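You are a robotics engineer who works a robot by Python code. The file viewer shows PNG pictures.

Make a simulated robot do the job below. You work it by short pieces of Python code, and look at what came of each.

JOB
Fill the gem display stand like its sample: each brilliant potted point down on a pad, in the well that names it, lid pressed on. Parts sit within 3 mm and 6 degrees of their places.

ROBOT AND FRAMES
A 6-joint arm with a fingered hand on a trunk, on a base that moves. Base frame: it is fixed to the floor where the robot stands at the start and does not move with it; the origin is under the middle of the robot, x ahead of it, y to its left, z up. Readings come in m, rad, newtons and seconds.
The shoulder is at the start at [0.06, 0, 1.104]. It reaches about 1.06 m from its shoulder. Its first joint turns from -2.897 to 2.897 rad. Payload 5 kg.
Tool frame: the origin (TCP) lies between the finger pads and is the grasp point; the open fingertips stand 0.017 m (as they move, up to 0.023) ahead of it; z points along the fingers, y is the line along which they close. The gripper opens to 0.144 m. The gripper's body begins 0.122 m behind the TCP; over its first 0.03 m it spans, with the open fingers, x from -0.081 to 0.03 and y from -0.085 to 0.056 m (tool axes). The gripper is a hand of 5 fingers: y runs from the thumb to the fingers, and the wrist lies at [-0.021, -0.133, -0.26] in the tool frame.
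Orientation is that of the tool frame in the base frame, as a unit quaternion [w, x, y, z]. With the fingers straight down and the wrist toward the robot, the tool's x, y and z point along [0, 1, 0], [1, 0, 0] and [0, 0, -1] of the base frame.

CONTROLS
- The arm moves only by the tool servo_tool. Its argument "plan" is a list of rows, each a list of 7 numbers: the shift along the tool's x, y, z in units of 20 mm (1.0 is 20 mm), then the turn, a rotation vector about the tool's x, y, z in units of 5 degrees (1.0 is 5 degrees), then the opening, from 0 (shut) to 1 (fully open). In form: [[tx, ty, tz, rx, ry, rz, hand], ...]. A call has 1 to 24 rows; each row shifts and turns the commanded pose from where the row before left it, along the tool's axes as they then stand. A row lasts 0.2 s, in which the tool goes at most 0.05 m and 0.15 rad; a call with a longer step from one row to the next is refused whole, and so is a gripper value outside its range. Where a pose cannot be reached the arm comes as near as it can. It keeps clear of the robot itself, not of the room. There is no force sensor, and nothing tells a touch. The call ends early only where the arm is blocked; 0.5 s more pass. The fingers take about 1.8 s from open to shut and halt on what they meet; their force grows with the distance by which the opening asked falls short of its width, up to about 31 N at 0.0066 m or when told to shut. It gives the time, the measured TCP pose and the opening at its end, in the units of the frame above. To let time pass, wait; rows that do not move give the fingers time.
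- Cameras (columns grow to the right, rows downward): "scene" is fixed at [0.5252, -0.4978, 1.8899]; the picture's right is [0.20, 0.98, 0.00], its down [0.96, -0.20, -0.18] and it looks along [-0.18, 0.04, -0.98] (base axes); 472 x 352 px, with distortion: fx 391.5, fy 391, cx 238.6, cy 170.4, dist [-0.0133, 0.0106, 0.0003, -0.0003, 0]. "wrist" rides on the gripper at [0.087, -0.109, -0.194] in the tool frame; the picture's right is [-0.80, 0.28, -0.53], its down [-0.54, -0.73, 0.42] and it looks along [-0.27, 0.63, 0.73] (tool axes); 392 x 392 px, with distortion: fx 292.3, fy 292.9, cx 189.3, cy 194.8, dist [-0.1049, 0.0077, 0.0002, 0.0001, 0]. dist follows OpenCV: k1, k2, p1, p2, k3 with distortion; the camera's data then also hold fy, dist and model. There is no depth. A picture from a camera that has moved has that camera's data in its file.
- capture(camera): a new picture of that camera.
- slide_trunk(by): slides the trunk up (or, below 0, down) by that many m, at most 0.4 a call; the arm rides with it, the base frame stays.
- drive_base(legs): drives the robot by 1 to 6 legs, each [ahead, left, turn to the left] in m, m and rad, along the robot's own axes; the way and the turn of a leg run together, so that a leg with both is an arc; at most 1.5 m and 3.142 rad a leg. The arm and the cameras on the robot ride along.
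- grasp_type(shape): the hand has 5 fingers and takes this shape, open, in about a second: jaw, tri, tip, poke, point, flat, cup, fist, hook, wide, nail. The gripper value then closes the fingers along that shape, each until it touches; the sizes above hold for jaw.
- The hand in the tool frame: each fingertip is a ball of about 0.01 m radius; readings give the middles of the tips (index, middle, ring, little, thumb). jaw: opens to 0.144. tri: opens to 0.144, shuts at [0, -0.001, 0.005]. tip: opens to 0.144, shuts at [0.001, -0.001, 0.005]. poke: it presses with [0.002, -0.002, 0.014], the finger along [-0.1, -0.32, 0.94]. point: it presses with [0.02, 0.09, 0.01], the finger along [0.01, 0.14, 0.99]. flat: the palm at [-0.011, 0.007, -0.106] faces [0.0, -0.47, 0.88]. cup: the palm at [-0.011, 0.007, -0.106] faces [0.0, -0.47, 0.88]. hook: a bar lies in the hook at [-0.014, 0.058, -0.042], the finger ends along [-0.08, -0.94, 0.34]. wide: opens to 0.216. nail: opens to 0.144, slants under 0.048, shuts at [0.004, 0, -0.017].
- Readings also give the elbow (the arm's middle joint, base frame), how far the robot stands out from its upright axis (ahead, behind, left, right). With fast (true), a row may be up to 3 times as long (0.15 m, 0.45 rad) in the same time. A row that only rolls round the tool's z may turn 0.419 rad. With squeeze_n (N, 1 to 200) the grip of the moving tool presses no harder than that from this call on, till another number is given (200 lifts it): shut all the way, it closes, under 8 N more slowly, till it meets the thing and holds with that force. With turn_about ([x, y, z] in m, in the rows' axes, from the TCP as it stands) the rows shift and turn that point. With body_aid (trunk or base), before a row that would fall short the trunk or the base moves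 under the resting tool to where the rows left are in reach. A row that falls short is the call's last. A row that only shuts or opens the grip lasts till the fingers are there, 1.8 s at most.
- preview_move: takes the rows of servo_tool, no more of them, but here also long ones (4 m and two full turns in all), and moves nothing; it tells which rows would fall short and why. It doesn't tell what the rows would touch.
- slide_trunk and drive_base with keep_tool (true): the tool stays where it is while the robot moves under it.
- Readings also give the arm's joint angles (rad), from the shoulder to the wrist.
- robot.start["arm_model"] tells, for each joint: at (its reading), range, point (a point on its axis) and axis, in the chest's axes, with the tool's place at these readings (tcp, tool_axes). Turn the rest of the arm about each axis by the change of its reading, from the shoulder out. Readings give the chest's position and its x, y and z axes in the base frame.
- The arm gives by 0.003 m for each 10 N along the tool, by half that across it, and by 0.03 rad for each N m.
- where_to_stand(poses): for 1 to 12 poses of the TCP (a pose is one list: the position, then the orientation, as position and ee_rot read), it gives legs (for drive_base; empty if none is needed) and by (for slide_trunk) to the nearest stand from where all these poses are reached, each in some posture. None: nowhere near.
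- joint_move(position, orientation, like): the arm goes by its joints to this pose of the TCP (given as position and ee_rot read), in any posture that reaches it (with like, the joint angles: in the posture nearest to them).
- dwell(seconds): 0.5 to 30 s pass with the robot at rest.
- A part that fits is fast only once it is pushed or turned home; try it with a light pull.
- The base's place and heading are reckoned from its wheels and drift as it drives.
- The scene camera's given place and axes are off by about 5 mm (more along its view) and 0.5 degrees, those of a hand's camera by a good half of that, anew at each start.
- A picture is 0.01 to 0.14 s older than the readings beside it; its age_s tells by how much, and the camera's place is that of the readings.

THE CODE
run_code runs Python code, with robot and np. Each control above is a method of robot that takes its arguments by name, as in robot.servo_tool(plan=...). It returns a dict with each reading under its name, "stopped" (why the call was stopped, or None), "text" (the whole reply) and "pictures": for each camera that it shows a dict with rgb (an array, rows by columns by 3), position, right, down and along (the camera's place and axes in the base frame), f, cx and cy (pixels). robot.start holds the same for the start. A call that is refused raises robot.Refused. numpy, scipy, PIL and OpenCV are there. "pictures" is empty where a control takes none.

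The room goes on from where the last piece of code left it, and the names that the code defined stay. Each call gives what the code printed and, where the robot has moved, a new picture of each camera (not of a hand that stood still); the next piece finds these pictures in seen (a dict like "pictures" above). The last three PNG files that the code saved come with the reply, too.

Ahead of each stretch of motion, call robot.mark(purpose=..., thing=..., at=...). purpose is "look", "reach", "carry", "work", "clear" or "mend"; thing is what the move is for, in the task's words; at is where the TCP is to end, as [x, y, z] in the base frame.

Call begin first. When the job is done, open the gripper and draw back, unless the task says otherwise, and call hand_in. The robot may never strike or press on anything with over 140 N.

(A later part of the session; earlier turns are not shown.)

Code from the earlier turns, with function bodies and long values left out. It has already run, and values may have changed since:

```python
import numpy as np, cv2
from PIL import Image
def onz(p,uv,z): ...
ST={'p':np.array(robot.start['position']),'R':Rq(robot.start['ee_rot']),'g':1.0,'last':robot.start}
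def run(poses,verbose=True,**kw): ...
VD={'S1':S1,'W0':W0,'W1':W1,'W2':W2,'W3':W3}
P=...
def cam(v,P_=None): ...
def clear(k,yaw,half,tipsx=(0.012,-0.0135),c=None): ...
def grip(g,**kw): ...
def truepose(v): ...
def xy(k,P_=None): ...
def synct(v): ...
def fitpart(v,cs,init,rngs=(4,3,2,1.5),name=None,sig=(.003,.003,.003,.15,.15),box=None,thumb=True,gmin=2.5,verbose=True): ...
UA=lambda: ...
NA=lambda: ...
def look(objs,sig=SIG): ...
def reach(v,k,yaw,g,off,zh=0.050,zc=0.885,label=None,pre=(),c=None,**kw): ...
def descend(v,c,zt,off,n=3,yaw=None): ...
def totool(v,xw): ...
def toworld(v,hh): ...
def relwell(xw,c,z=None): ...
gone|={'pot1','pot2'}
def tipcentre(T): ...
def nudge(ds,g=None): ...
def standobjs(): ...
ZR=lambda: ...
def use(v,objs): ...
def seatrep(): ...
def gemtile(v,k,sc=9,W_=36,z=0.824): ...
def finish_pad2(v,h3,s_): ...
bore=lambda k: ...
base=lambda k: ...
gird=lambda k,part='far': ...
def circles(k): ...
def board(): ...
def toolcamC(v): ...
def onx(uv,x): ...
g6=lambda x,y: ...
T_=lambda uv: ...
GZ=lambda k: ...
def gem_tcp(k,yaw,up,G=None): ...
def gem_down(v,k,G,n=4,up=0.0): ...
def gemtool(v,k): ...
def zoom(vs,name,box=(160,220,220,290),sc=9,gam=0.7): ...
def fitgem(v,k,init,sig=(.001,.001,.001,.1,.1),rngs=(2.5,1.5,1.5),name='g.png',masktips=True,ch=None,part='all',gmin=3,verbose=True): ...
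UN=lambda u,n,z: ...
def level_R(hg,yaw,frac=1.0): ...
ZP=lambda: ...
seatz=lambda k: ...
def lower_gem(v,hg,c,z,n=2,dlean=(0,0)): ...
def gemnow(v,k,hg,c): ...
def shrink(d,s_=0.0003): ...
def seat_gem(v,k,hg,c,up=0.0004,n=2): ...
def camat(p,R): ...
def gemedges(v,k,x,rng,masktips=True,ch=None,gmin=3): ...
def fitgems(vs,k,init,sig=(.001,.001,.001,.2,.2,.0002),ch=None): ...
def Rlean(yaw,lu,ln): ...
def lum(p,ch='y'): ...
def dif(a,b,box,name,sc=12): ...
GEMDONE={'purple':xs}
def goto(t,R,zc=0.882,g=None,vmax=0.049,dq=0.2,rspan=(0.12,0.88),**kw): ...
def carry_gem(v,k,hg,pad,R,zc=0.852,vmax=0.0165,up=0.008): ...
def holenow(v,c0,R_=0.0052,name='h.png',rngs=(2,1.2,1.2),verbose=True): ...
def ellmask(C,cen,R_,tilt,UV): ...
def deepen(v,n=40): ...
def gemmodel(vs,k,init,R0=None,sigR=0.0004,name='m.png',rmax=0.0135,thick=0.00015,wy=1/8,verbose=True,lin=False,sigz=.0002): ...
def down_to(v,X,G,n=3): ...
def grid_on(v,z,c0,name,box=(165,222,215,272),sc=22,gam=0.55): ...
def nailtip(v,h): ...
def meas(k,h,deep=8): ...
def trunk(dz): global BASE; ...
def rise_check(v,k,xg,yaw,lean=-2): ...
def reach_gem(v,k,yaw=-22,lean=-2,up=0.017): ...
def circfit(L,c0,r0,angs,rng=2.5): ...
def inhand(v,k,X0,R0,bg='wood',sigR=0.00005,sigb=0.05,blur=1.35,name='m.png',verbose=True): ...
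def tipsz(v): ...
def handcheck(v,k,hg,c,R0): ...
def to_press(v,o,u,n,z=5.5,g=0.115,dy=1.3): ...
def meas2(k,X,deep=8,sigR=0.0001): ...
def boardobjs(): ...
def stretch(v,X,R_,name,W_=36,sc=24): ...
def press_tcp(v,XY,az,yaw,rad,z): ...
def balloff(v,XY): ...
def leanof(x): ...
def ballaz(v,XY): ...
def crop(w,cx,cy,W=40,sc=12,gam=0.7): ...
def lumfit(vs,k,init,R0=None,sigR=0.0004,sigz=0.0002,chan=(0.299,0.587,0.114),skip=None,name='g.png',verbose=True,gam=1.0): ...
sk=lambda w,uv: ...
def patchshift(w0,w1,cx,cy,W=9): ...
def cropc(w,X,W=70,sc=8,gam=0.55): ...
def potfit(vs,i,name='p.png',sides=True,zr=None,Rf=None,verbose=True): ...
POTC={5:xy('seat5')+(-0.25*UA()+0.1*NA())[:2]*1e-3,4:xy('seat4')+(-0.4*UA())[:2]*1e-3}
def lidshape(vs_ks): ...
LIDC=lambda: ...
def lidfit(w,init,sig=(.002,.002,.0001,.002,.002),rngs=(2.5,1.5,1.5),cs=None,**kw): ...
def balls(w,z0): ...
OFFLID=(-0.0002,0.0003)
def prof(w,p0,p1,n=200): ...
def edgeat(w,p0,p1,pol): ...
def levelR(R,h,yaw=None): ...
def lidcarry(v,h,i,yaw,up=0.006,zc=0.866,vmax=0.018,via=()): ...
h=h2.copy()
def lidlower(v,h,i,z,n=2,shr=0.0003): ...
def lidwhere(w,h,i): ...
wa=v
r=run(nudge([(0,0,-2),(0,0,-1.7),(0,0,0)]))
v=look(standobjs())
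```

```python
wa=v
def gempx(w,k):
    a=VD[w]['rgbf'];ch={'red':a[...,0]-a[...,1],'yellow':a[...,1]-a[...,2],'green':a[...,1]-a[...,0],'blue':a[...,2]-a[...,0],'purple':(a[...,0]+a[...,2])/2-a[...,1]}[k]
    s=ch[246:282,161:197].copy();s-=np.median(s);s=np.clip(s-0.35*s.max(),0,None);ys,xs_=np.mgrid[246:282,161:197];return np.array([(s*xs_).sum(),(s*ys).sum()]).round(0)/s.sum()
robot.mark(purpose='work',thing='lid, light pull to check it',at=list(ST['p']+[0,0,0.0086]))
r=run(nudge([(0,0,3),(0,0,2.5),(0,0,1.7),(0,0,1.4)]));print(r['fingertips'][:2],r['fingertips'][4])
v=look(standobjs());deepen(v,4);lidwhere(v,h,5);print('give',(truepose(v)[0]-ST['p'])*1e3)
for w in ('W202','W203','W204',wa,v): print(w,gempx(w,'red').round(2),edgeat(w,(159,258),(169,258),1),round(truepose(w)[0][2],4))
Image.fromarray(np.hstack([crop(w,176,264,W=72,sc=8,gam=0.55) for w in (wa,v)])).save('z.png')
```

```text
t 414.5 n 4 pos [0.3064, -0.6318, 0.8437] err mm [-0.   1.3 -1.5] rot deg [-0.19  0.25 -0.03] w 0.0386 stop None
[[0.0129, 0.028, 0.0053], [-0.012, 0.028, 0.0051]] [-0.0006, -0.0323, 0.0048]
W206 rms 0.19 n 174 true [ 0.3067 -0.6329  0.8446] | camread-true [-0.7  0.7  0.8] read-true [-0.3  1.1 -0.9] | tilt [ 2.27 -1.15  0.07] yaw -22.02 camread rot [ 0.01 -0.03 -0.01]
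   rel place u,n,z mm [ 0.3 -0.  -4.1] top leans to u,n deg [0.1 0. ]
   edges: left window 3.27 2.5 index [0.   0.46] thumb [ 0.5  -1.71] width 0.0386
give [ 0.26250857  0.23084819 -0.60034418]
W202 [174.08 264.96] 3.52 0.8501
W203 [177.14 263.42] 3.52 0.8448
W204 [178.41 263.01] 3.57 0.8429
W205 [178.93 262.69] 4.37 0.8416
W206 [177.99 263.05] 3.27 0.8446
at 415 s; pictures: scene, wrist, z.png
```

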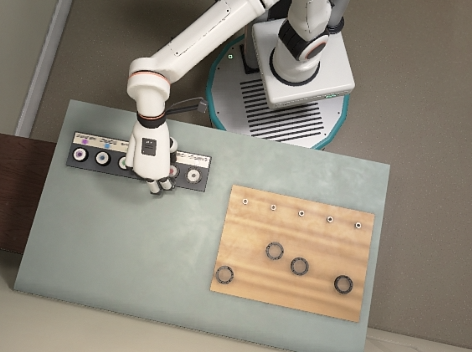

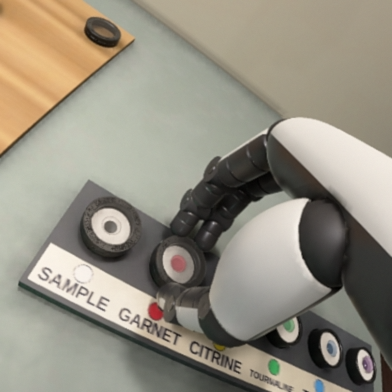

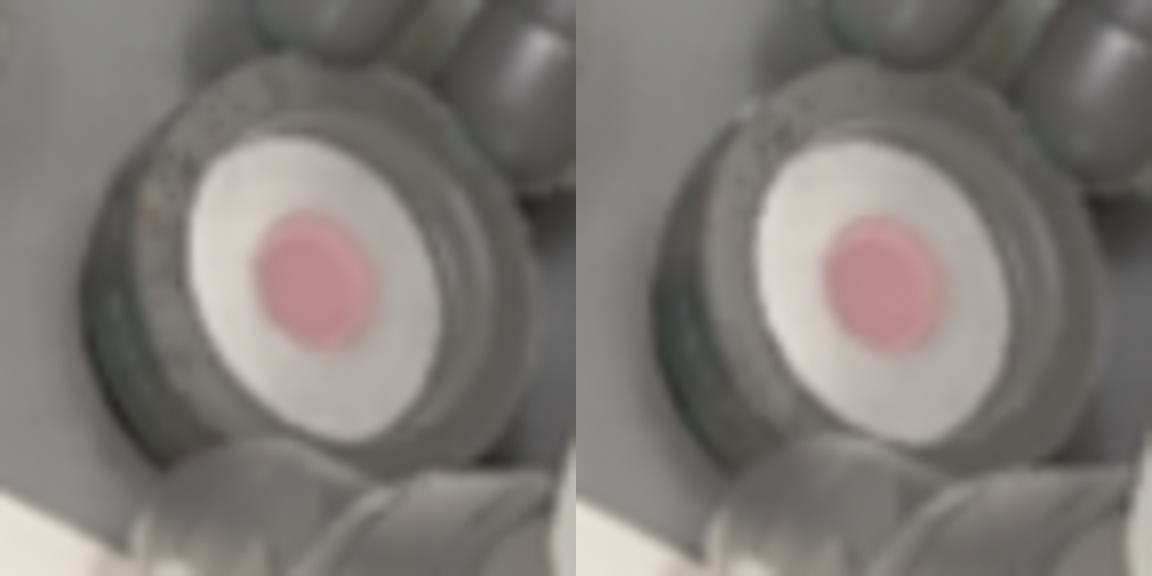

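```python
wa=v
r=trunk(2.2)
v=look(standobjs());deepen(v,4);lidwhere(v,h,5)
for w in (wa,v): print(w,gempx(w,'red').round(2),edgeat(w,(159,258),(169,258),1),round(truepose(w)[0][2],4))
Image.fromarray(np.hstack([crop(w,176,264,W=72,sc=8,gam=0.55) for w in (wa,v)])).save('z.png')
```

```text
W207 rms 0.24 n 183 true [ 0.3063 -0.6328  0.8472] | camread-true [ 0.4 -0.6  0.3] read-true [-0.1 -0.2  0.1] | tilt [ 2.24 -1.17  0.07] yaw -22.02 camread rot [-0.05  0.02 -0.01]
   rel place u,n,z mm [ 0.3 -0.4 -1.6] top leans to u,n deg [0.1 0. ]
   edges: left window 3.17 2.41 index [0.05 0.79] thumb [ 0.45 -1.92] width 0.0385
W206 [177.99 263.05] 3.27 0.8446
W207 [177.71 262.8 ] 3.17 0.8472
at 415 s; pictures: scene, wrist, z.png
```

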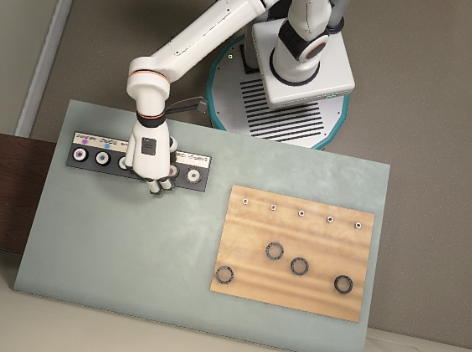

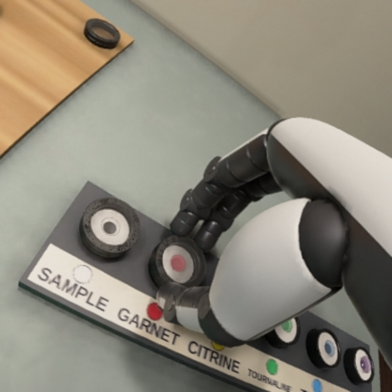

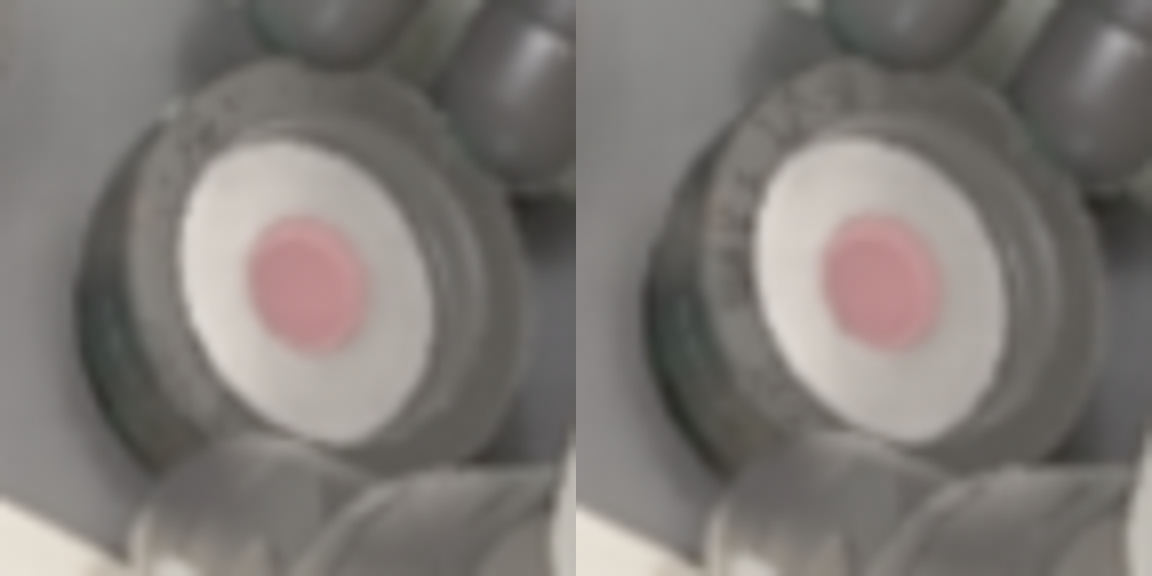

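```python
synct(v)
robot.mark(purpose='work',thing='lidded pot, back down in its well',at=list(ST['p']-[0,0,0.0043]))
r=run(nudge([(0,0.1,-2.2),(0,0.1,-1.4),(0,0,-0.8)]))
v=look(standobjs());lidwhere(v,h,5)
synct(v);robot.mark(purpose='clear',thing='lid',at=list(ST['p']+[0,0,0.03]))
r=run(grip(0.42),squeeze_n=5)
v=look(standobjs());deepen(v,10)
def lidon(w,c,name='lid.png',z0=None,verbose=True,tilt=0.03):
    """top of a lid on its pot: window's near edge, outer far edge"""
    cs=[(P['lidR'],0,'far',1,1),(P['lidRi'],0,'near',-1)]
    x=fitpart(w,cs,np.r_[c,P['zs']+0.019 if z0 is None else z0],sig=(.0005,.0005,.002,tilt,tilt),rngs=(2.5,1.5,1.2),name='lid0.png',verbose=False,gmin=4);Image.open('lid0.png').resize((1620,540),Image.LANCZOS).save(name)
    if verbose: relwell(x,c)
    return x
x5=lidon(v,POTC[5]);xsamp=lidon(v,xy('well6')*0+xy('well5')+0.064*UA()[:2]);xsamp=lidon('W194',xy('well5')+0.064*UA()[:2])
k='red';xg=fitgem(v,k,GEMDONE[k][:3],sig=(.001,.001,.0003,.2,.2),masktips=False);xl=lumfit([v],k,xg[:3],R0=0.0074)
```

```text
t 415.9 n 3 pos [0.3053, -0.6315, 0.8446] err mm [-1.2  1.4  1.8] rot deg [-0.02  0.08  0.13] w 0.0385 stop None
W208 rms 0.23 n 179 true [ 0.306  -0.6332  0.844 ] | camread-true [ 0.4 -0.5  0.1] read-true [-0.7  1.7  0.6] | tilt [ 2.34 -1.18  0.07] yaw -22.06 camread rot [-0.02  0.05 -0.04]
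   rel place u,n,z mm [-0.2 -0.6 -4.8] top leans to u,n deg [0. 0.]
   edges: left window 3.42 2.69 index [0.   0.47] thumb [ 0.2 -1.3] width 0.0385
t 417.6 n 1 pos [0.3053, -0.6312, 0.8441] err mm [-0.7  2.   0.1] rot deg [-0.17  0.19  0.  ] w 0.0603 stop None
W209 rms 0.23 n 176 true [ 0.306  -0.6328  0.8434] | camread-true [ 0.4 -0.5  0.1] read-true [-0.7  1.6  0.7] | tilt [ 2.32 -1.14  0.07] yaw -22.03 camread rot [-0.01  0.04 -0.04]
   rel place u,n,z mm [-0.6  0.1 18.1] top leans to u,n deg [-0.3  0.3]
   rel place u,n,z mm [-0.3  0.4 19.3] top leans to u,n deg [-0.7 -0.5]
   rel place u,n,z mm [-0.4  0.2 19.9] top leans to u,n deg [-0.3 -1.1]
W209 red [ 0.3073 -0.6322  0.8326] leans u,n [-3.3  0.7] sd [1.1 1.4] n 60 rms 0.14 | in tool [ 0.6  0.7 10.8]
['W209'] red [ 0.3073 -0.6323  0.8326] R 7.66 leans u,n [-2.3  1.1] sd [0.8 0.9] n [72] rms px 0.1
at 418 s; pictures: scene, wrist, lid.png, g.png
```

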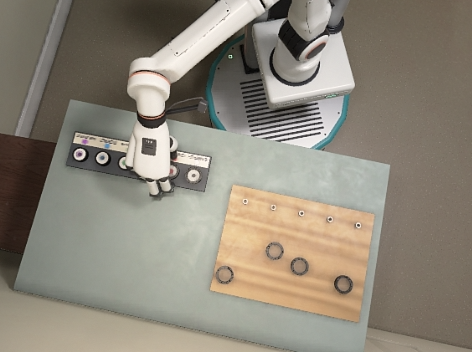

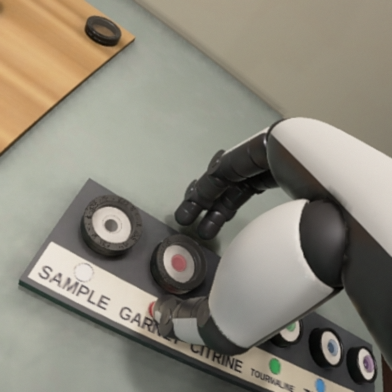

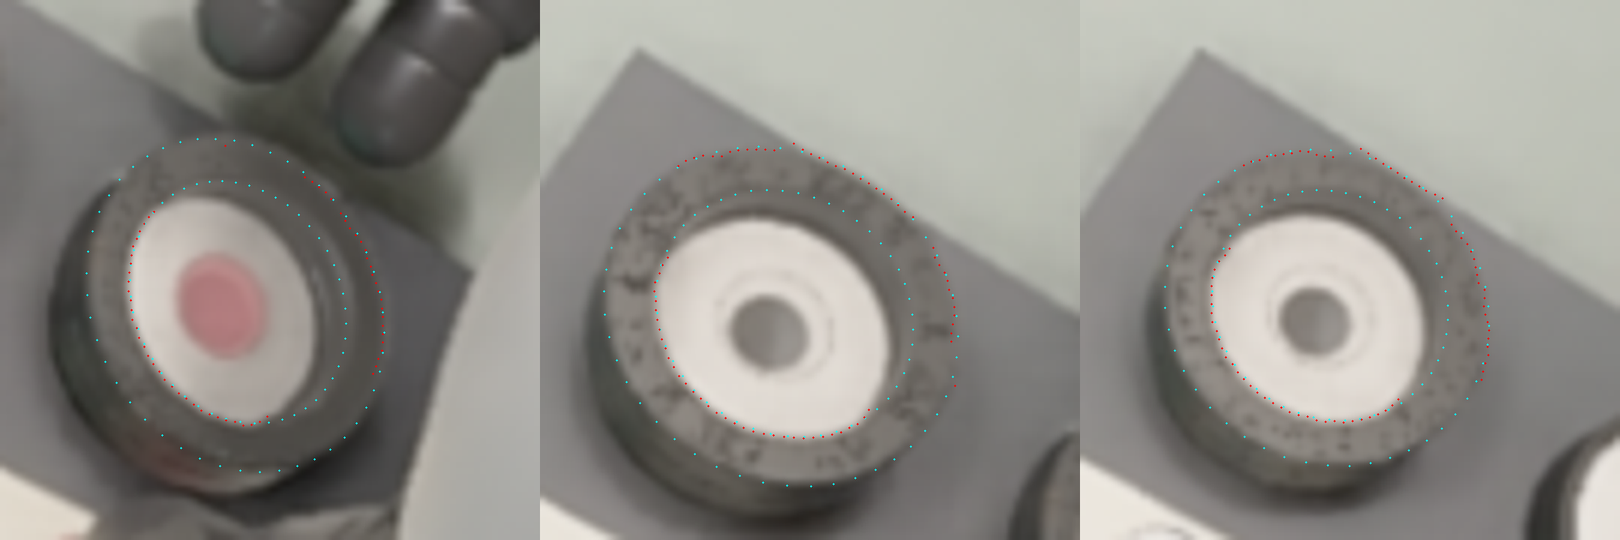

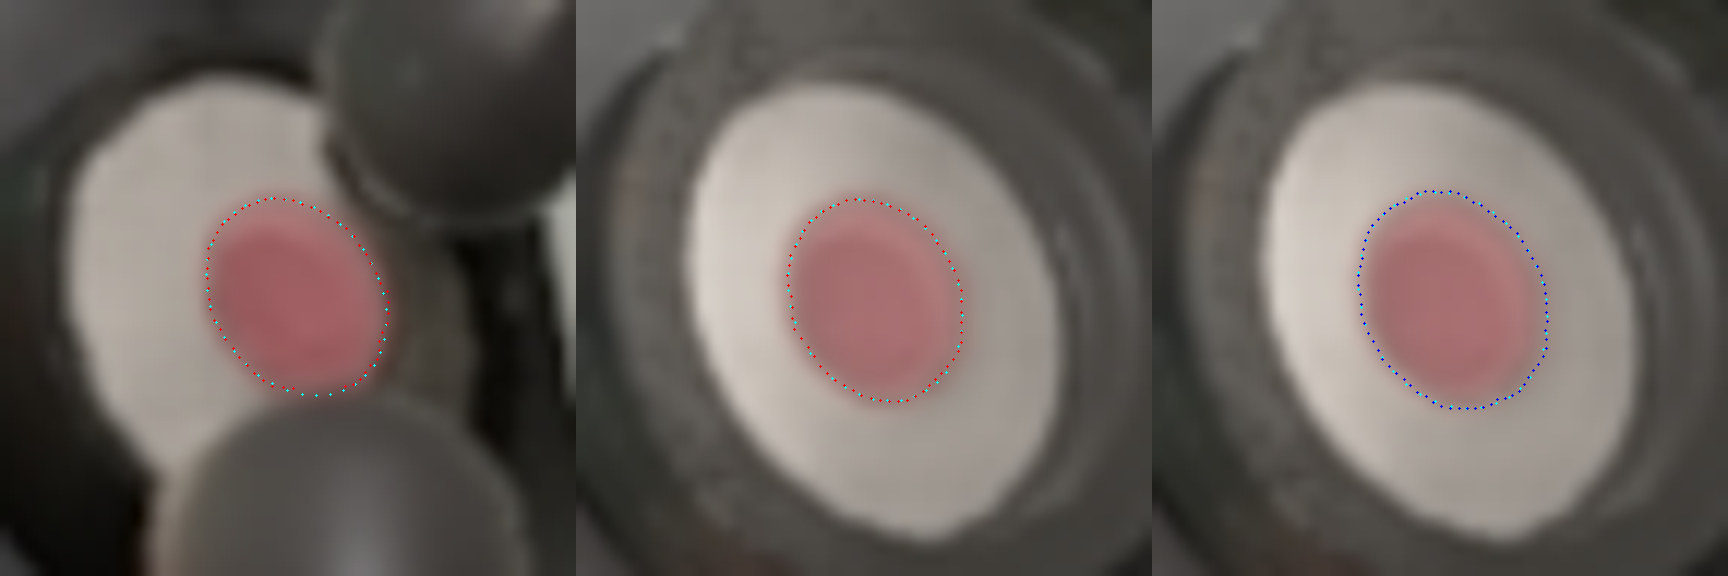

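```python
LIDDONE={5:x5}
def lidreach(v,k,yaw=-22):
    print(clear(k,yaw,0.04))
    v=reach(v,k,yaw,0.41,OFFLID,zh=0.042,zc=0.878,label='lid')
    x=lidfit(v,np.r_[xy(k),P['zb']]);print('lid shift',((x[:2]-xy(k))*1e3).round(1));return v,x
v,xl=lidreach(v,'lid2')
Image.fromarray(np.hstack([crop(v,185,250,W=144,sc=6,gam=0.7)])).save('z.png')
```

```text
(np.float64(0.0948555848422341), 'lid3')
11 every row is in reach | min q6 0.85 max dq [0.1  0.07 0.   0.08 0.07 0.06 0.13]
t 420.2 n 11 pos [0.6096, -0.539, 0.8506] err mm [ 2.7  1.8 -1.5] rot deg [-0.39  0.34 -0.02] w 0.0596 stop None
W210 rms 0.11 n 87 true [ 0.609  -0.5394  0.8513] | camread-true [ 0.7 -0.4 -1.5] read-true [ 0.6  0.4 -0.7] | tilt [-0.22  0.21 -0.01] yaw -22.06 camread rot [ 0.02 -0.    0.02]
W210 part [ 0.6071 -0.5412  0.8102] tilt [-0.1 -0. ] sd [0.1 0.1 0.1] [0.1 0.1] rms 0.2 n 162 | in tool [-2.2 -2.1 41.1]
lid shift [-0.1 -0. ]
at 420 s; pictures: scene, wrist, lid.png, z.png
```

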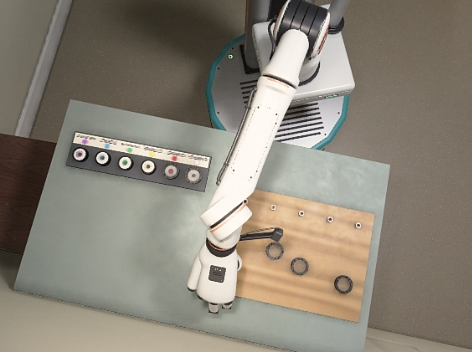

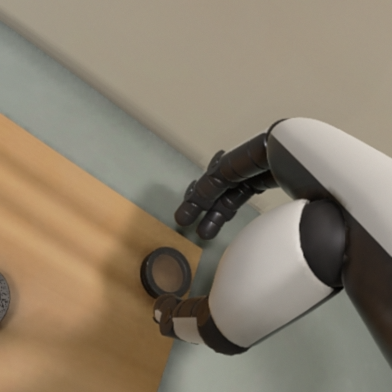

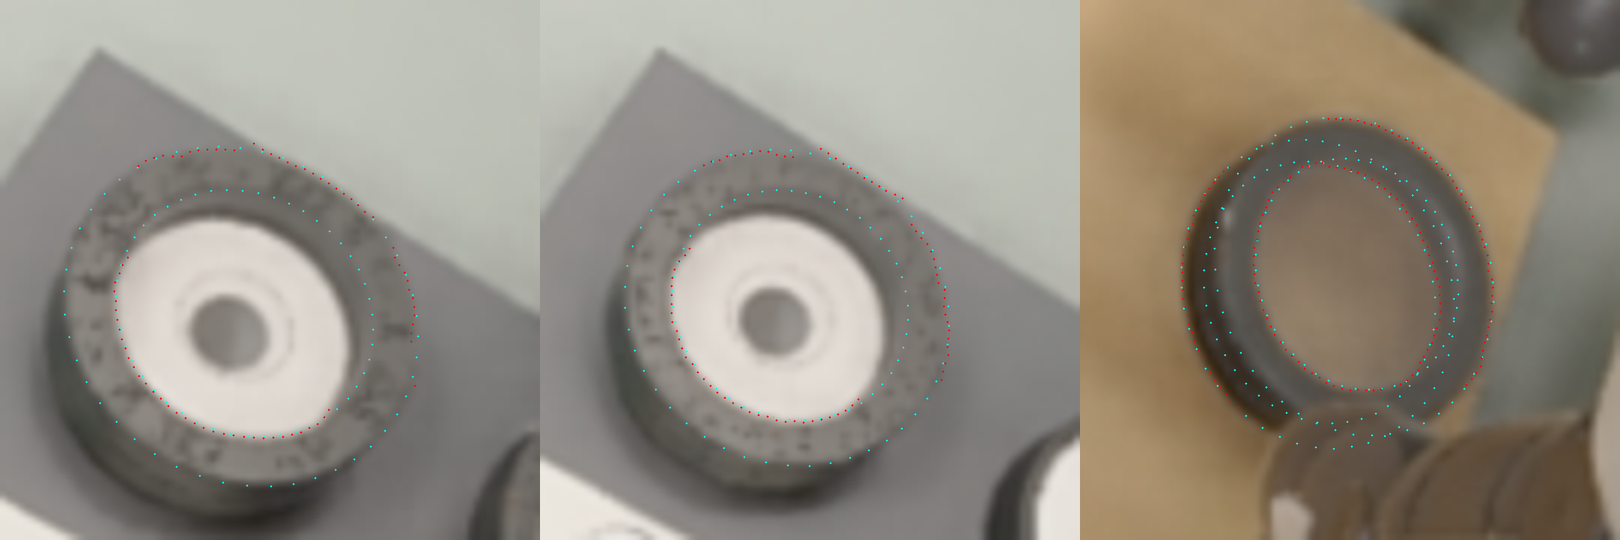

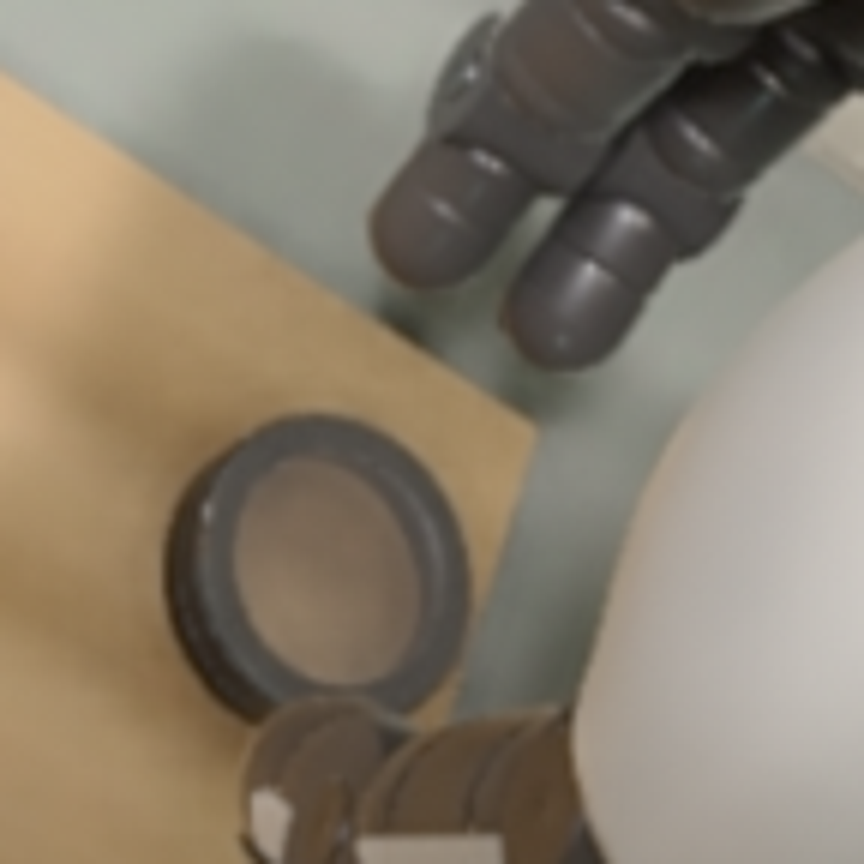

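```python
cn=onz(cam(v),np.array([203.,250.]),P['zb']);d=cn-np.r_[xy('lid2'),P['zb']];print('corner u,n',d@UA(),d@NA())
def lidpick(v,k,xl,yaw=-22,g=0.37,hcmd=0.0155):
    ps=descend(v,xl[:2],P['zb']+hcmd,OFFLID,n=4,yaw=yaw);g0=ST['g']
    ps=[(p,R,g0+(g-g0)*min(1,(i+1)/3)) for i,(p,R,_) in enumerate(ps)]
    r=run(ps);v=look(board());balls(v,P['zb']);x=lidfit(v,np.r_[xl[:2],P['zb']]);return v,x
def lidlift(v,k,xl,i):
    synct(v)
    r=run(grip(0)+grip(0),squeeze_n=5);print(r['fingertips'][:2],r['fingertips'][4],tipcentre(r['fingertips']))
    gone.add(k)
    v=look(board());balls(v,P['zb']);x=lidfit(v,np.r_[xl[:2],P['zb']],sig=(.002,.002,.0002,.02,.02));h0=totool(v,x)
    robot.mark(purpose='carry',thing='lid',at=list(np.r_[POTC[i],P['zs']+0.026]))
    synct(v);r=run(nudge([(0,0,2),(0,0,3),(0,0,4),(0,0,4)]))
    v=look(board());deepen(v,4);x=lidfit(v,toworld(v,h0),sig=(.001,.001,.002,.05,.05));h=totool(v,x);print(h0.round(4),h.round(4));relwell(x,xl[:2],P['zb'])
    h[:3]=0.5*(h[:3]+h0[:3]+[0,0,0.0004]);return v,h
v,xl=lidpick(v,'lid2',xl)
```

```text
corner u,n -0.03225413341085817 0.04574909141766818
t 421.5 n 4 pos [0.6068, -0.5418, 0.8259] err mm [-0.1 -0.9  0.3] rot deg [ 0.09 -0.17 -0.01] w 0.0529 stop None
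W211 rms 0.11 n 55 true [ 0.6063 -0.5416  0.8273] | camread-true [ 0.5  0.6 -1.1] read-true [ 0.5 -0.2 -1.4] | tilt [ 0.13 -0.24  0.01] yaw -22.03 camread rot [ 0.03 -0.    0.04]
TCP h 17.2 ball centres h (index, middle, thumb) [np.float64(12.5), np.float64(13.3), np.float64(12.5)] tips [[11.7, 37.5, 5.8], [-11.6, 36.9, 4.9], [-0.5, -35.4, 3.6]]
W211 part [ 0.607  -0.5412  0.8102] tilt [-0.1 -0.1] sd [0.1 0.1 0.1] [0.2 0.1] rms 0.2 n 162 | in tool [ 0.6 -0.  17.2]
at 421 s; pictures: scene, wrist, lid.png
```

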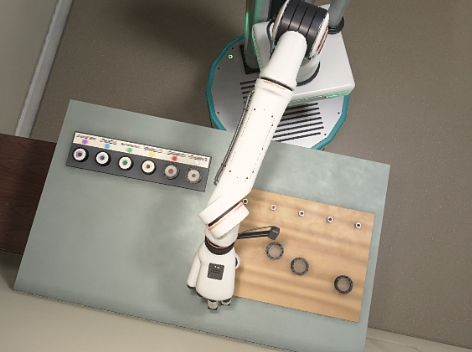

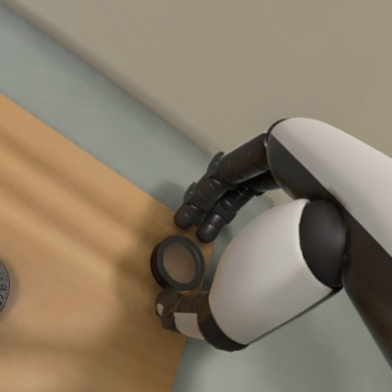

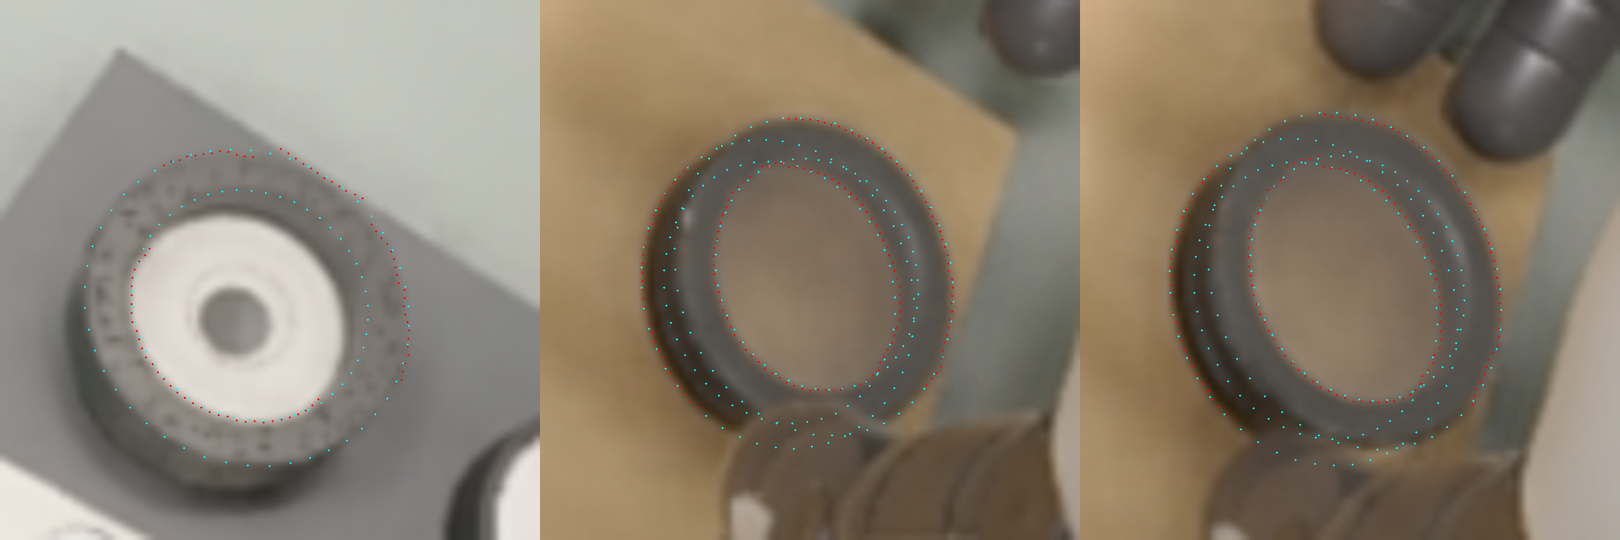

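```python
r=trunk(-0.9);v=look(board());balls(v,P['zb'])
v,h=lidlift(v,'lid2',xl,4)
```

```text
W212 rms 0.16 n 55 true [ 0.6065 -0.5415  0.8273] | camread-true [ 0.5  0.6 -1. ] read-true [ 0.5 -0.2 -1.3] | tilt [ 0.18 -0.19  0.01] yaw -22.02 camread rot [ 0.02 -0.    0.03]
TCP h 17.2 ball centres h (index, middle, thumb) [np.float64(12.5), np.float64(13.3), np.float64(12.1)] tips [[11.7, 37.5, 5.8], [-11.6, 36.9, 4.9], [0.3, -37.3, 4.0]]
t 423.6 n 2 pos [0.6053, -0.5402, 0.8255] err mm [-1.2  1.3 -1.8] rot deg [ 0.04  0.24 -0.  ] w 0.039 stop None
[[0.0121, 0.0278, 0.0057], [-0.0123, 0.0273, 0.0058]] [-0.0002, -0.0342, 0.0042] (array([ 0.5, -2.1]), np.float64(32.1))
W213 rms 0.1 n 28 true [ 0.6055 -0.5409  0.8259] | camread-true [-0.2  1.  -0.1] read-true [-0.2  0.7 -0.4] | tilt [ 0.36 -0.05  0.01] yaw -22.04 camread rot [0.02 0.   0.  ]
TCP h 15.8 ball centres h (index, middle, thumb) [np.float64(10.8), np.float64(10.6), np.float64(10.7)] tips [[12.1, 27.8, 5.7], [-12.3, 27.3, 5.8], [-0.2, -34.2, 4.2]]
W213 part [ 0.6047 -0.5396  0.8099] tilt [-0.  -0.4] sd [0.2 0.2 0.4] [0.3 0.4] rms 0.22 n 121 | in tool [ 0.8 -1.7 16. ]
t 424.8 n 4 pos [0.6059, -0.5414, 0.8368] err mm [ 0.4 -0.5 -2.1] rot deg [-0.36 -0.19 -0.08] w 0.0387 stop None
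W214 rms 0.16 n 19 true [ 0.6063 -0.5419  0.8367] | camread-true [-0.6 -0.3 -0.1] read-true [-0.4  0.5  0.1] | tilt [ 0.1  -0.32  0.01] yaw -22.03 camread rot [-0.01  0.02  0.  ]
W214 part [ 0.6069 -0.5414  0.8192] tilt [ 0.3 -0.9] sd [0.3 0.4 0.7] [0.4 0.4] rms 0.22 n 120 | in tool [ 0.6 -0.2 17.5]
[ 8.000e-04 -1.700e-03  1.600e-02  4.100e-03  1.720e-02 -9.998e-01] [ 6.000e-04 -2.000e-04  1.750e-02 -6.400e-03  1.870e-02 -9.998e-01]
   rel place u,n,z mm [-0.3 -0.1  9.1] top leans to u,n deg [-0.6 -0.7]
at 425 s; pictures: scene, wrist, lid.png
```

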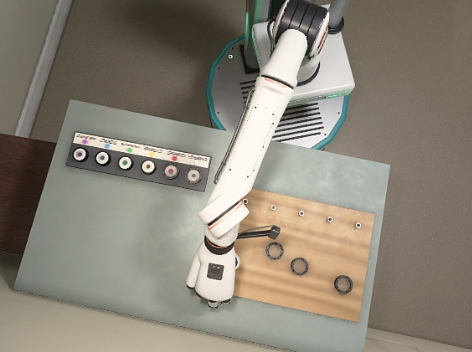

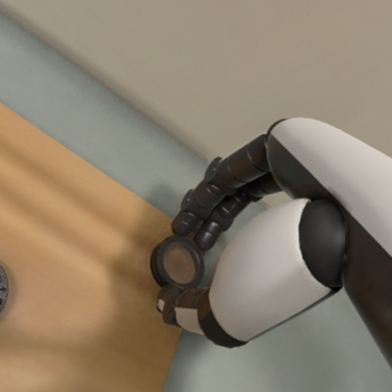

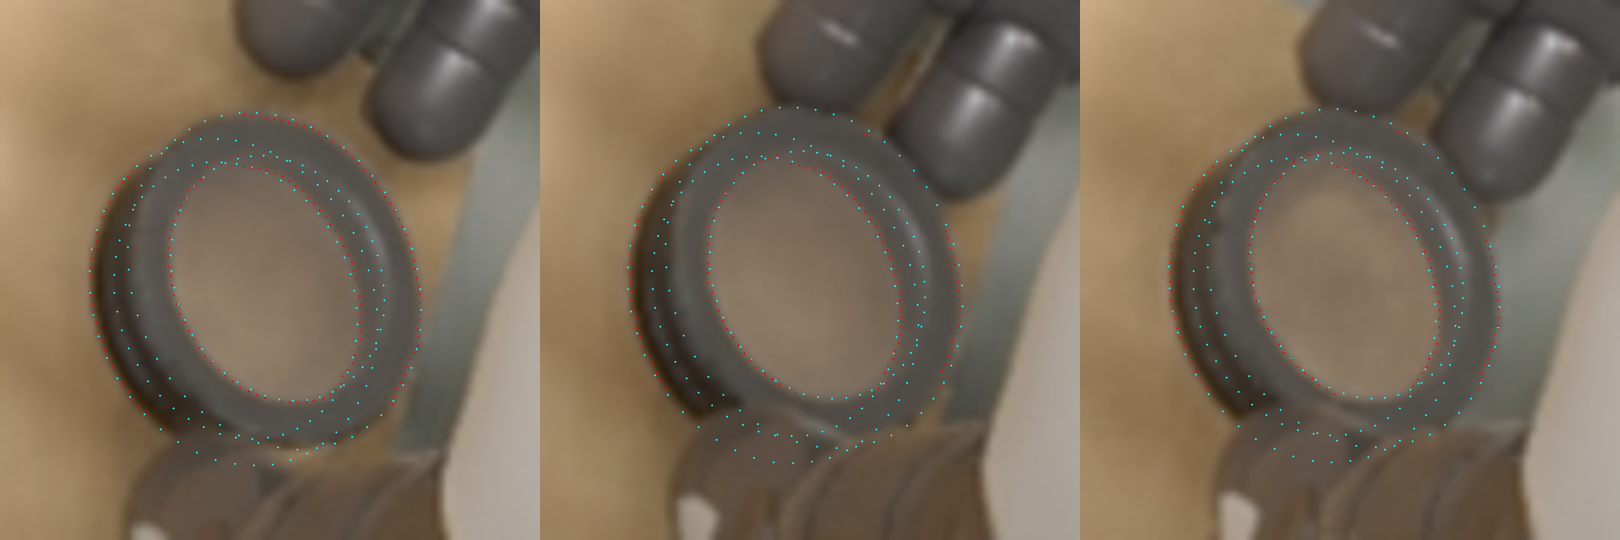

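```python
def inhandlid(v,h,z):
    h=h.copy();h[2]=z;x=lidfit(v,toworld(v,h),sig=(.001,.001,.0001,.05,.05));return totool(v,x)
h=inhandlid(v,h,0.0169);print(h.round(4));wl=v
v=lidcarry(v,h,4,-22,up=0.006,vmax=0.0195);deepen(v,4)
WREF=v;lidwhere(wl,h,4);lidwhere(v,h,4)
xl=lidfit(v,toworld(v,h),sig=(.001,.001,.0003,.04,.04));relwell(xl,POTC[4],ZR())
Image.fromarray(np.hstack([crop(w,176,264,W=72,sc=8,gam=0.55) for w in (wl,v)])).save('z.png')
```

```text
W214 part [ 0.6067 -0.5411  0.8198] tilt [ 0.5 -0.9] sd [0.1 0.1 0.1] [0.3 0.4] rms 0.2 n 120 | in tool [ 0.8 -0.5 16.9]
[ 8.000e-04 -5.000e-04  1.690e-02 -9.800e-03  1.990e-02 -9.998e-01]
24 every row is in reach | min q6 0.82 max dq [0.04 0.03 0.   0.03 0.03 0.02 0.05]
t 430.4 n 24 pos [0.2822, -0.6926, 0.8581] err mm [-0.9 -0.3  3.4] rot deg [-0.32  0.27 -0.03] w 0.0381 stop None
W215 rms 0.29 n 168 true [ 0.2833 -0.6932  0.858 ] | camread-true [-0.1 -0.3 -0.1] read-true [-1.1  0.6  0.1] | tilt [-0.52  0.82 -0.02] yaw -21.9 camread rot [-0.   -0.01 -0.05]
   rel place u,n,z mm [261.1 243.2 -11.9] top leans to u,n deg [-0.8 -0.6]
   edges: left window 3.62 2.83 index [0.   0.12] thumb [ 0. -0.] width 0.0387
   rel place u,n,z mm [-0.8  0.4  9.4] top leans to u,n deg [0.2 0.2]
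   edges: left window 4.17 3.1 index [0. 0.] thumb [0. 0.] width 0.0381
W215 part [ 0.2829 -0.6925  0.8406] tilt [1.1 0.9] sd [0.3 0.4 0.6] [0.4 0.6] rms 0.44 n 85 | in tool [ 0.7 -0.9 17.4]
   rel place u,n,z mm [-1.   0.1  8.9] top leans to u,n deg [-0.6  1.3]
at 430 s; pictures: scene, wrist, lid.png, z.png
```

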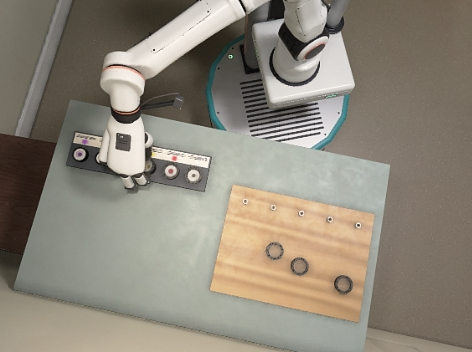

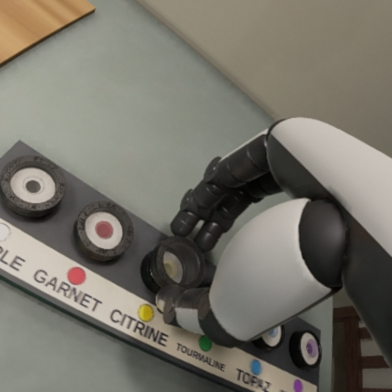

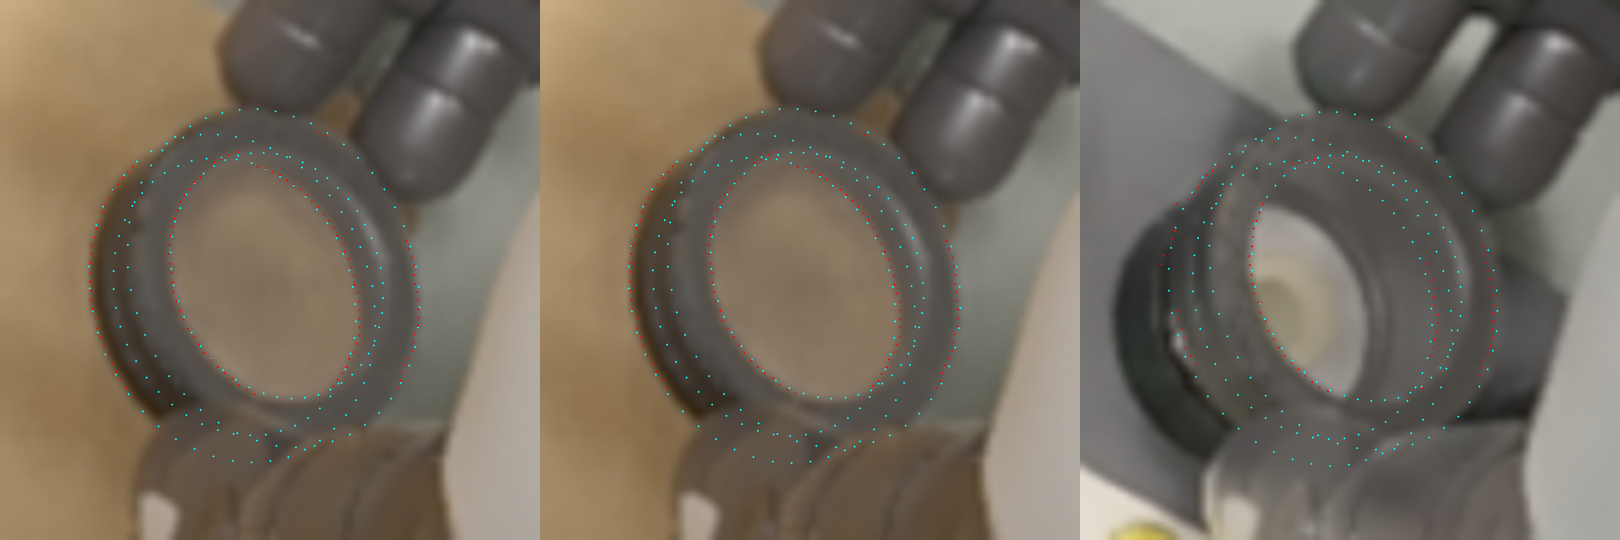

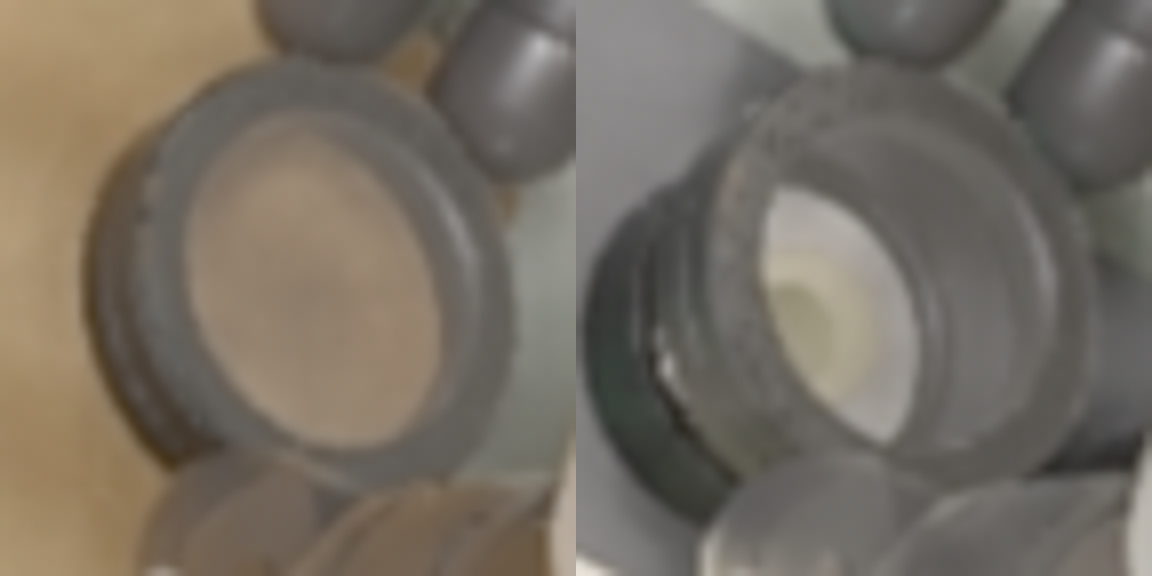

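```python
h=0.5*(h+totool(v,xl))
r=run(lidlower(v,h,4,ZR()+0.0016))
v=look(standobjs());lidwhere(v,h,4)
```

```text
t 431.3 n 2 pos [0.284, -0.6917, 0.8493] err mm [ 0.6  0.9 -1.2] rot deg [-0.19 -0.01 -0.11] w 0.0381 stop None
W216 rms 0.24 n 166 true [ 0.2839 -0.6911  0.8494] | camread-true [-0.6  1.   0.5] read-true [ 0.1 -0.6 -0.1] | tilt [-0.51  0.78 -0.02] yaw -21.92 camread rot [ 0.05 -0.01 -0.06]
   rel place u,n,z mm [1.2 0.  0.5] top leans to u,n deg [-0.2  0.7]
   edges: left window 3.72 3.06 index [0. 0.] thumb [0. 0.] width 0.0381
at 431 s; pictures: scene, wrist
```

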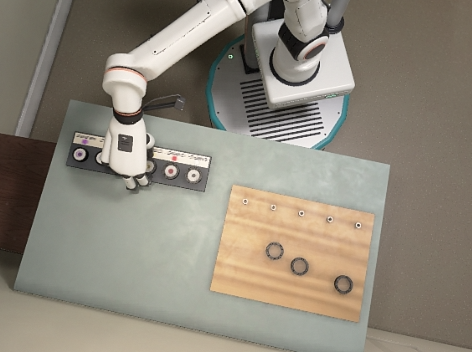

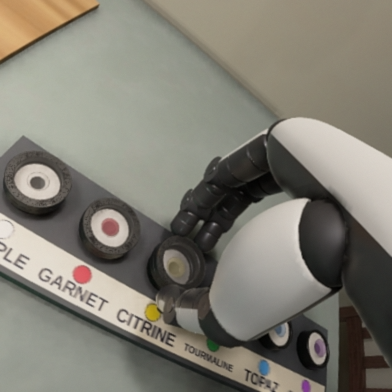

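```python
synct(v)
r=run(nudge([(-0.8,0,0.2)]))
v=look(standobjs());lidwhere(v,h,4)
```

```text
t 432.0 n 1 pos [0.2823, -0.6913, 0.8495] err mm [-1.3  0.6 -0.1] rot deg [-0.2   0.03 -0.09] w 0.0381 stop None
W217 rms 0.28 n 167 true [ 0.2832 -0.6924  0.8499] | camread-true [-1.   0.2  0.2] read-true [-0.9  1.1 -0.4] | tilt [-0.51  0.87 -0.02] yaw -21.92 camread rot [-0.01  0.03 -0.03]
   rel place u,n,z mm [-0.2 -0.1  1. ] top leans to u,n deg [-0.2  0.8]
   edges: left window 3.92 2.92 index [-0. -0.] thumb [ 0.03 -0.31] width 0.0381
at 432 s; pictures: scene, wrist
```

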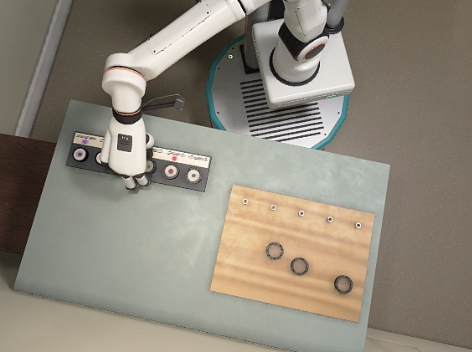

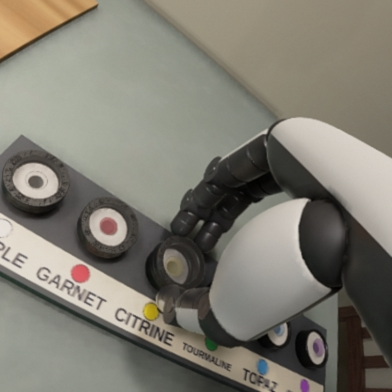

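```python
def padedge(w):
    """gap between the window's near edge and the pad's far edge in the picture: tells the lid's height over the pad"""
    a=edgeat(w,(158,262),(170,262),1);b=edgeat(w,(184,262),(198,262),-1);return round(184+b-158-a,2)
def lidin(v,h,i):
    dz=(toworld(v,h)[2]-ZR())*1e3+4.6
    robot.mark(purpose='work',thing='lid, press it home',at=list(truepose(v)[0]-[0,0,dz*1e-3+0.001]))
    wa=v;r=trunk(-dz);v=look(standobjs());deepen(v,4);lidwhere(v,h,i);print('pad width',padedge(wa),padedge(v))
    Image.fromarray(np.hstack([crop(w,176,264,W=72,sc=8,gam=0.55) for w in (wa,v)])).save('z.png');return v
print([(w,padedge(w)) for w in ('W202','W203','W204','W205','W206','W207')])
v=lidin(v,h,4)
```

```text
[('W202', np.float64(25.5)), ('W203', np.float64(29.09)), ('W204', np.float64(30.46)), ('W205', np.float64(30.21)), ('W206', np.float64(30.32)), ('W207', np.float64(30.3))]
W218 rms 0.25 n 161 true [ 0.2836 -0.6922  0.845 ] | camread-true [ 0.8 -0.5  0.1] read-true [-1.4  0.6  0.5] | tilt [-0.62  0.79 -0.02] yaw -21.96 camread rot [-0.02 -0.02 -0.05]
   rel place u,n,z mm [ 0.1  0.2 -3.9] top leans to u,n deg [-0.1  0.7]
   edges: left window 3.92 3.01 index [-0.    0.03] thumb [ 0. -0.] width 0.0381
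pad width 23.31 26.83
at 433 s; pictures: scene, wrist, z.png
```

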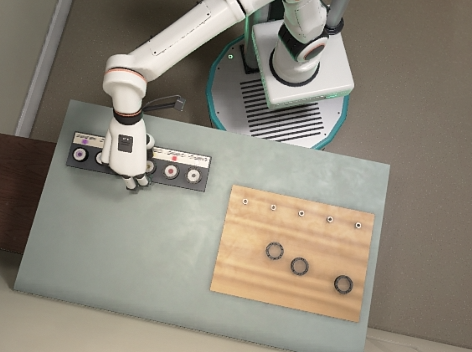

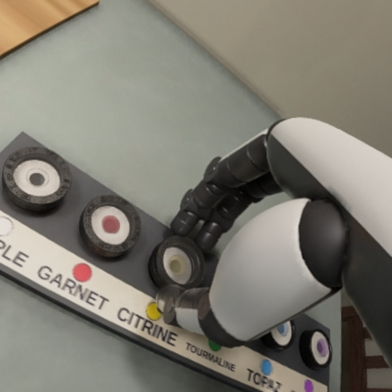

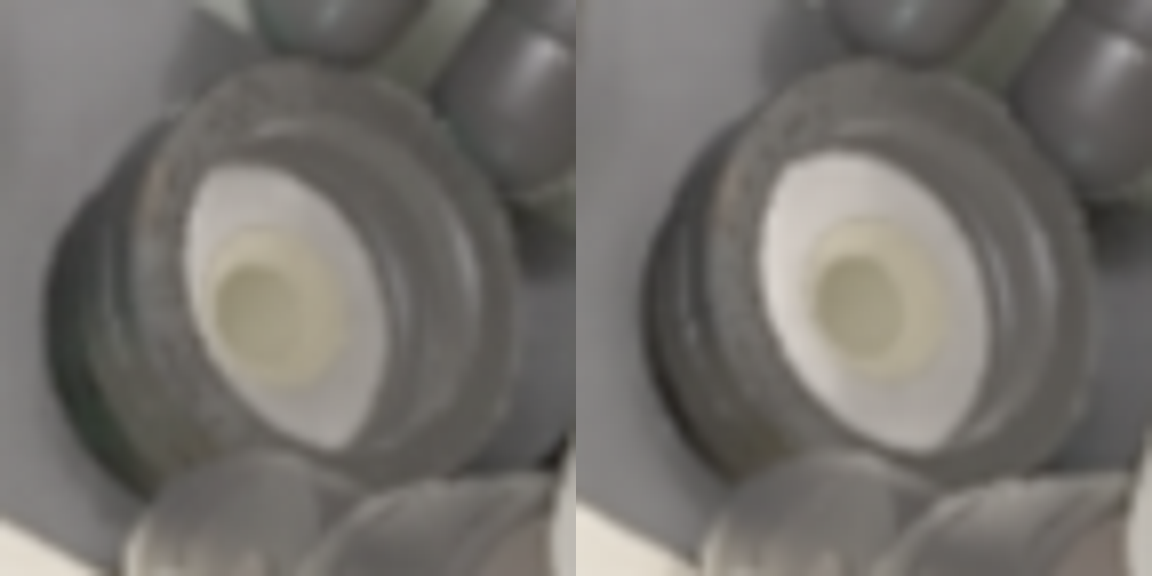

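```python
def lidpress(v,h,i):
    synct(v);z=(toworld(v,h)[2]-ZR())*1e3;tot=z+5.8+6.3
    r=run(grip(0)+nudge([(0,0,-tot*a) for a in (0.22,0.24,0.24,0.2,0.1,0)]),squeeze_n=15)
    w=look(standobjs());lidwhere(w,h,i);give=(truepose(w)[0]-ST['p'])*1e3;print('give',give.round(1),'pad width',padedge(v),padedge(w));return w,give[2]
def lidpull(v,h,i,give):
    tot=give+4.2
    robot.mark(purpose='work',thing='lid, light pull to check it',at=list(ST['p']+[0,0,tot*1e-3]))
    r=run(nudge([(0,0,tot*a) for a in (0.3,0.3,0.25,0.15)]))
    w=look(standobjs());deepen(w,4);lidwhere(w,h,i);print('pad width',padedge(v),padedge(w),'TCP rise',round((truepose(w)[0][2]-truepose(v)[0][2])*1e3,1))
    Image.fromarray(np.hstack([crop(q,176,264,W=72,sc=8,gam=0.55) for q in (v,w)])).save('z.png');return w
v,give=lidpress(v,h,4)
if give>3.5: v=lidpull(v,h,4,give)
```

```text
t 434.1 n 7 pos [0.2833, -0.6914, 0.8409] err mm [-0.3  0.8  4.1] rot deg [-0.28 -0.11 -0.05] w 0.0368 stop None
W219 rms 0.24 n 163 true [ 0.2835 -0.6924  0.8417] | camread-true [-0.8  0.6  0.1] read-true [-0.2  1.  -0.8] | tilt [-0.73  0.57 -0.02] yaw -21.99 camread rot [ 0.01  0.02 -0.03]
   rel place u,n,z mm [-0.1  0.3 -7.3] top leans to u,n deg [-0.1  0.4]
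   edges: left window 4.82 3.94 index [0.09 0.98] thumb [ 0.94 -0.53] width 0.0368
give [-0.  -0.3  4.8] pad width 26.83 28.42
t 435.4 n 4 pos [0.283, -0.6907, 0.8458] err mm [-0.6  1.5 -0.1] rot deg [ 0.01  0.08 -0.05] w 0.0366 stop None
W220 rms 0.23 n 171 true [ 0.2833 -0.6924  0.8448] | camread-true [-0.9 -0.1 -0.1] read-true [-0.3  1.7  1. ] | tilt [-0.51  0.73 -0.02] yaw -21.9 camread rot [ 0.01  0.01 -0.02]
   rel place u,n,z mm [-0.2  0.  -4.2] top leans to u,n deg [-0.2  0.7]
   edges: left window 3.47 2.46 index [0.4  1.33] thumb [ 1.23 -0.9 ] width 0.0366
pad width 28.42 28.93 TCP rise 3.1
at 435 s; pictures: scene, wrist, z.png
```

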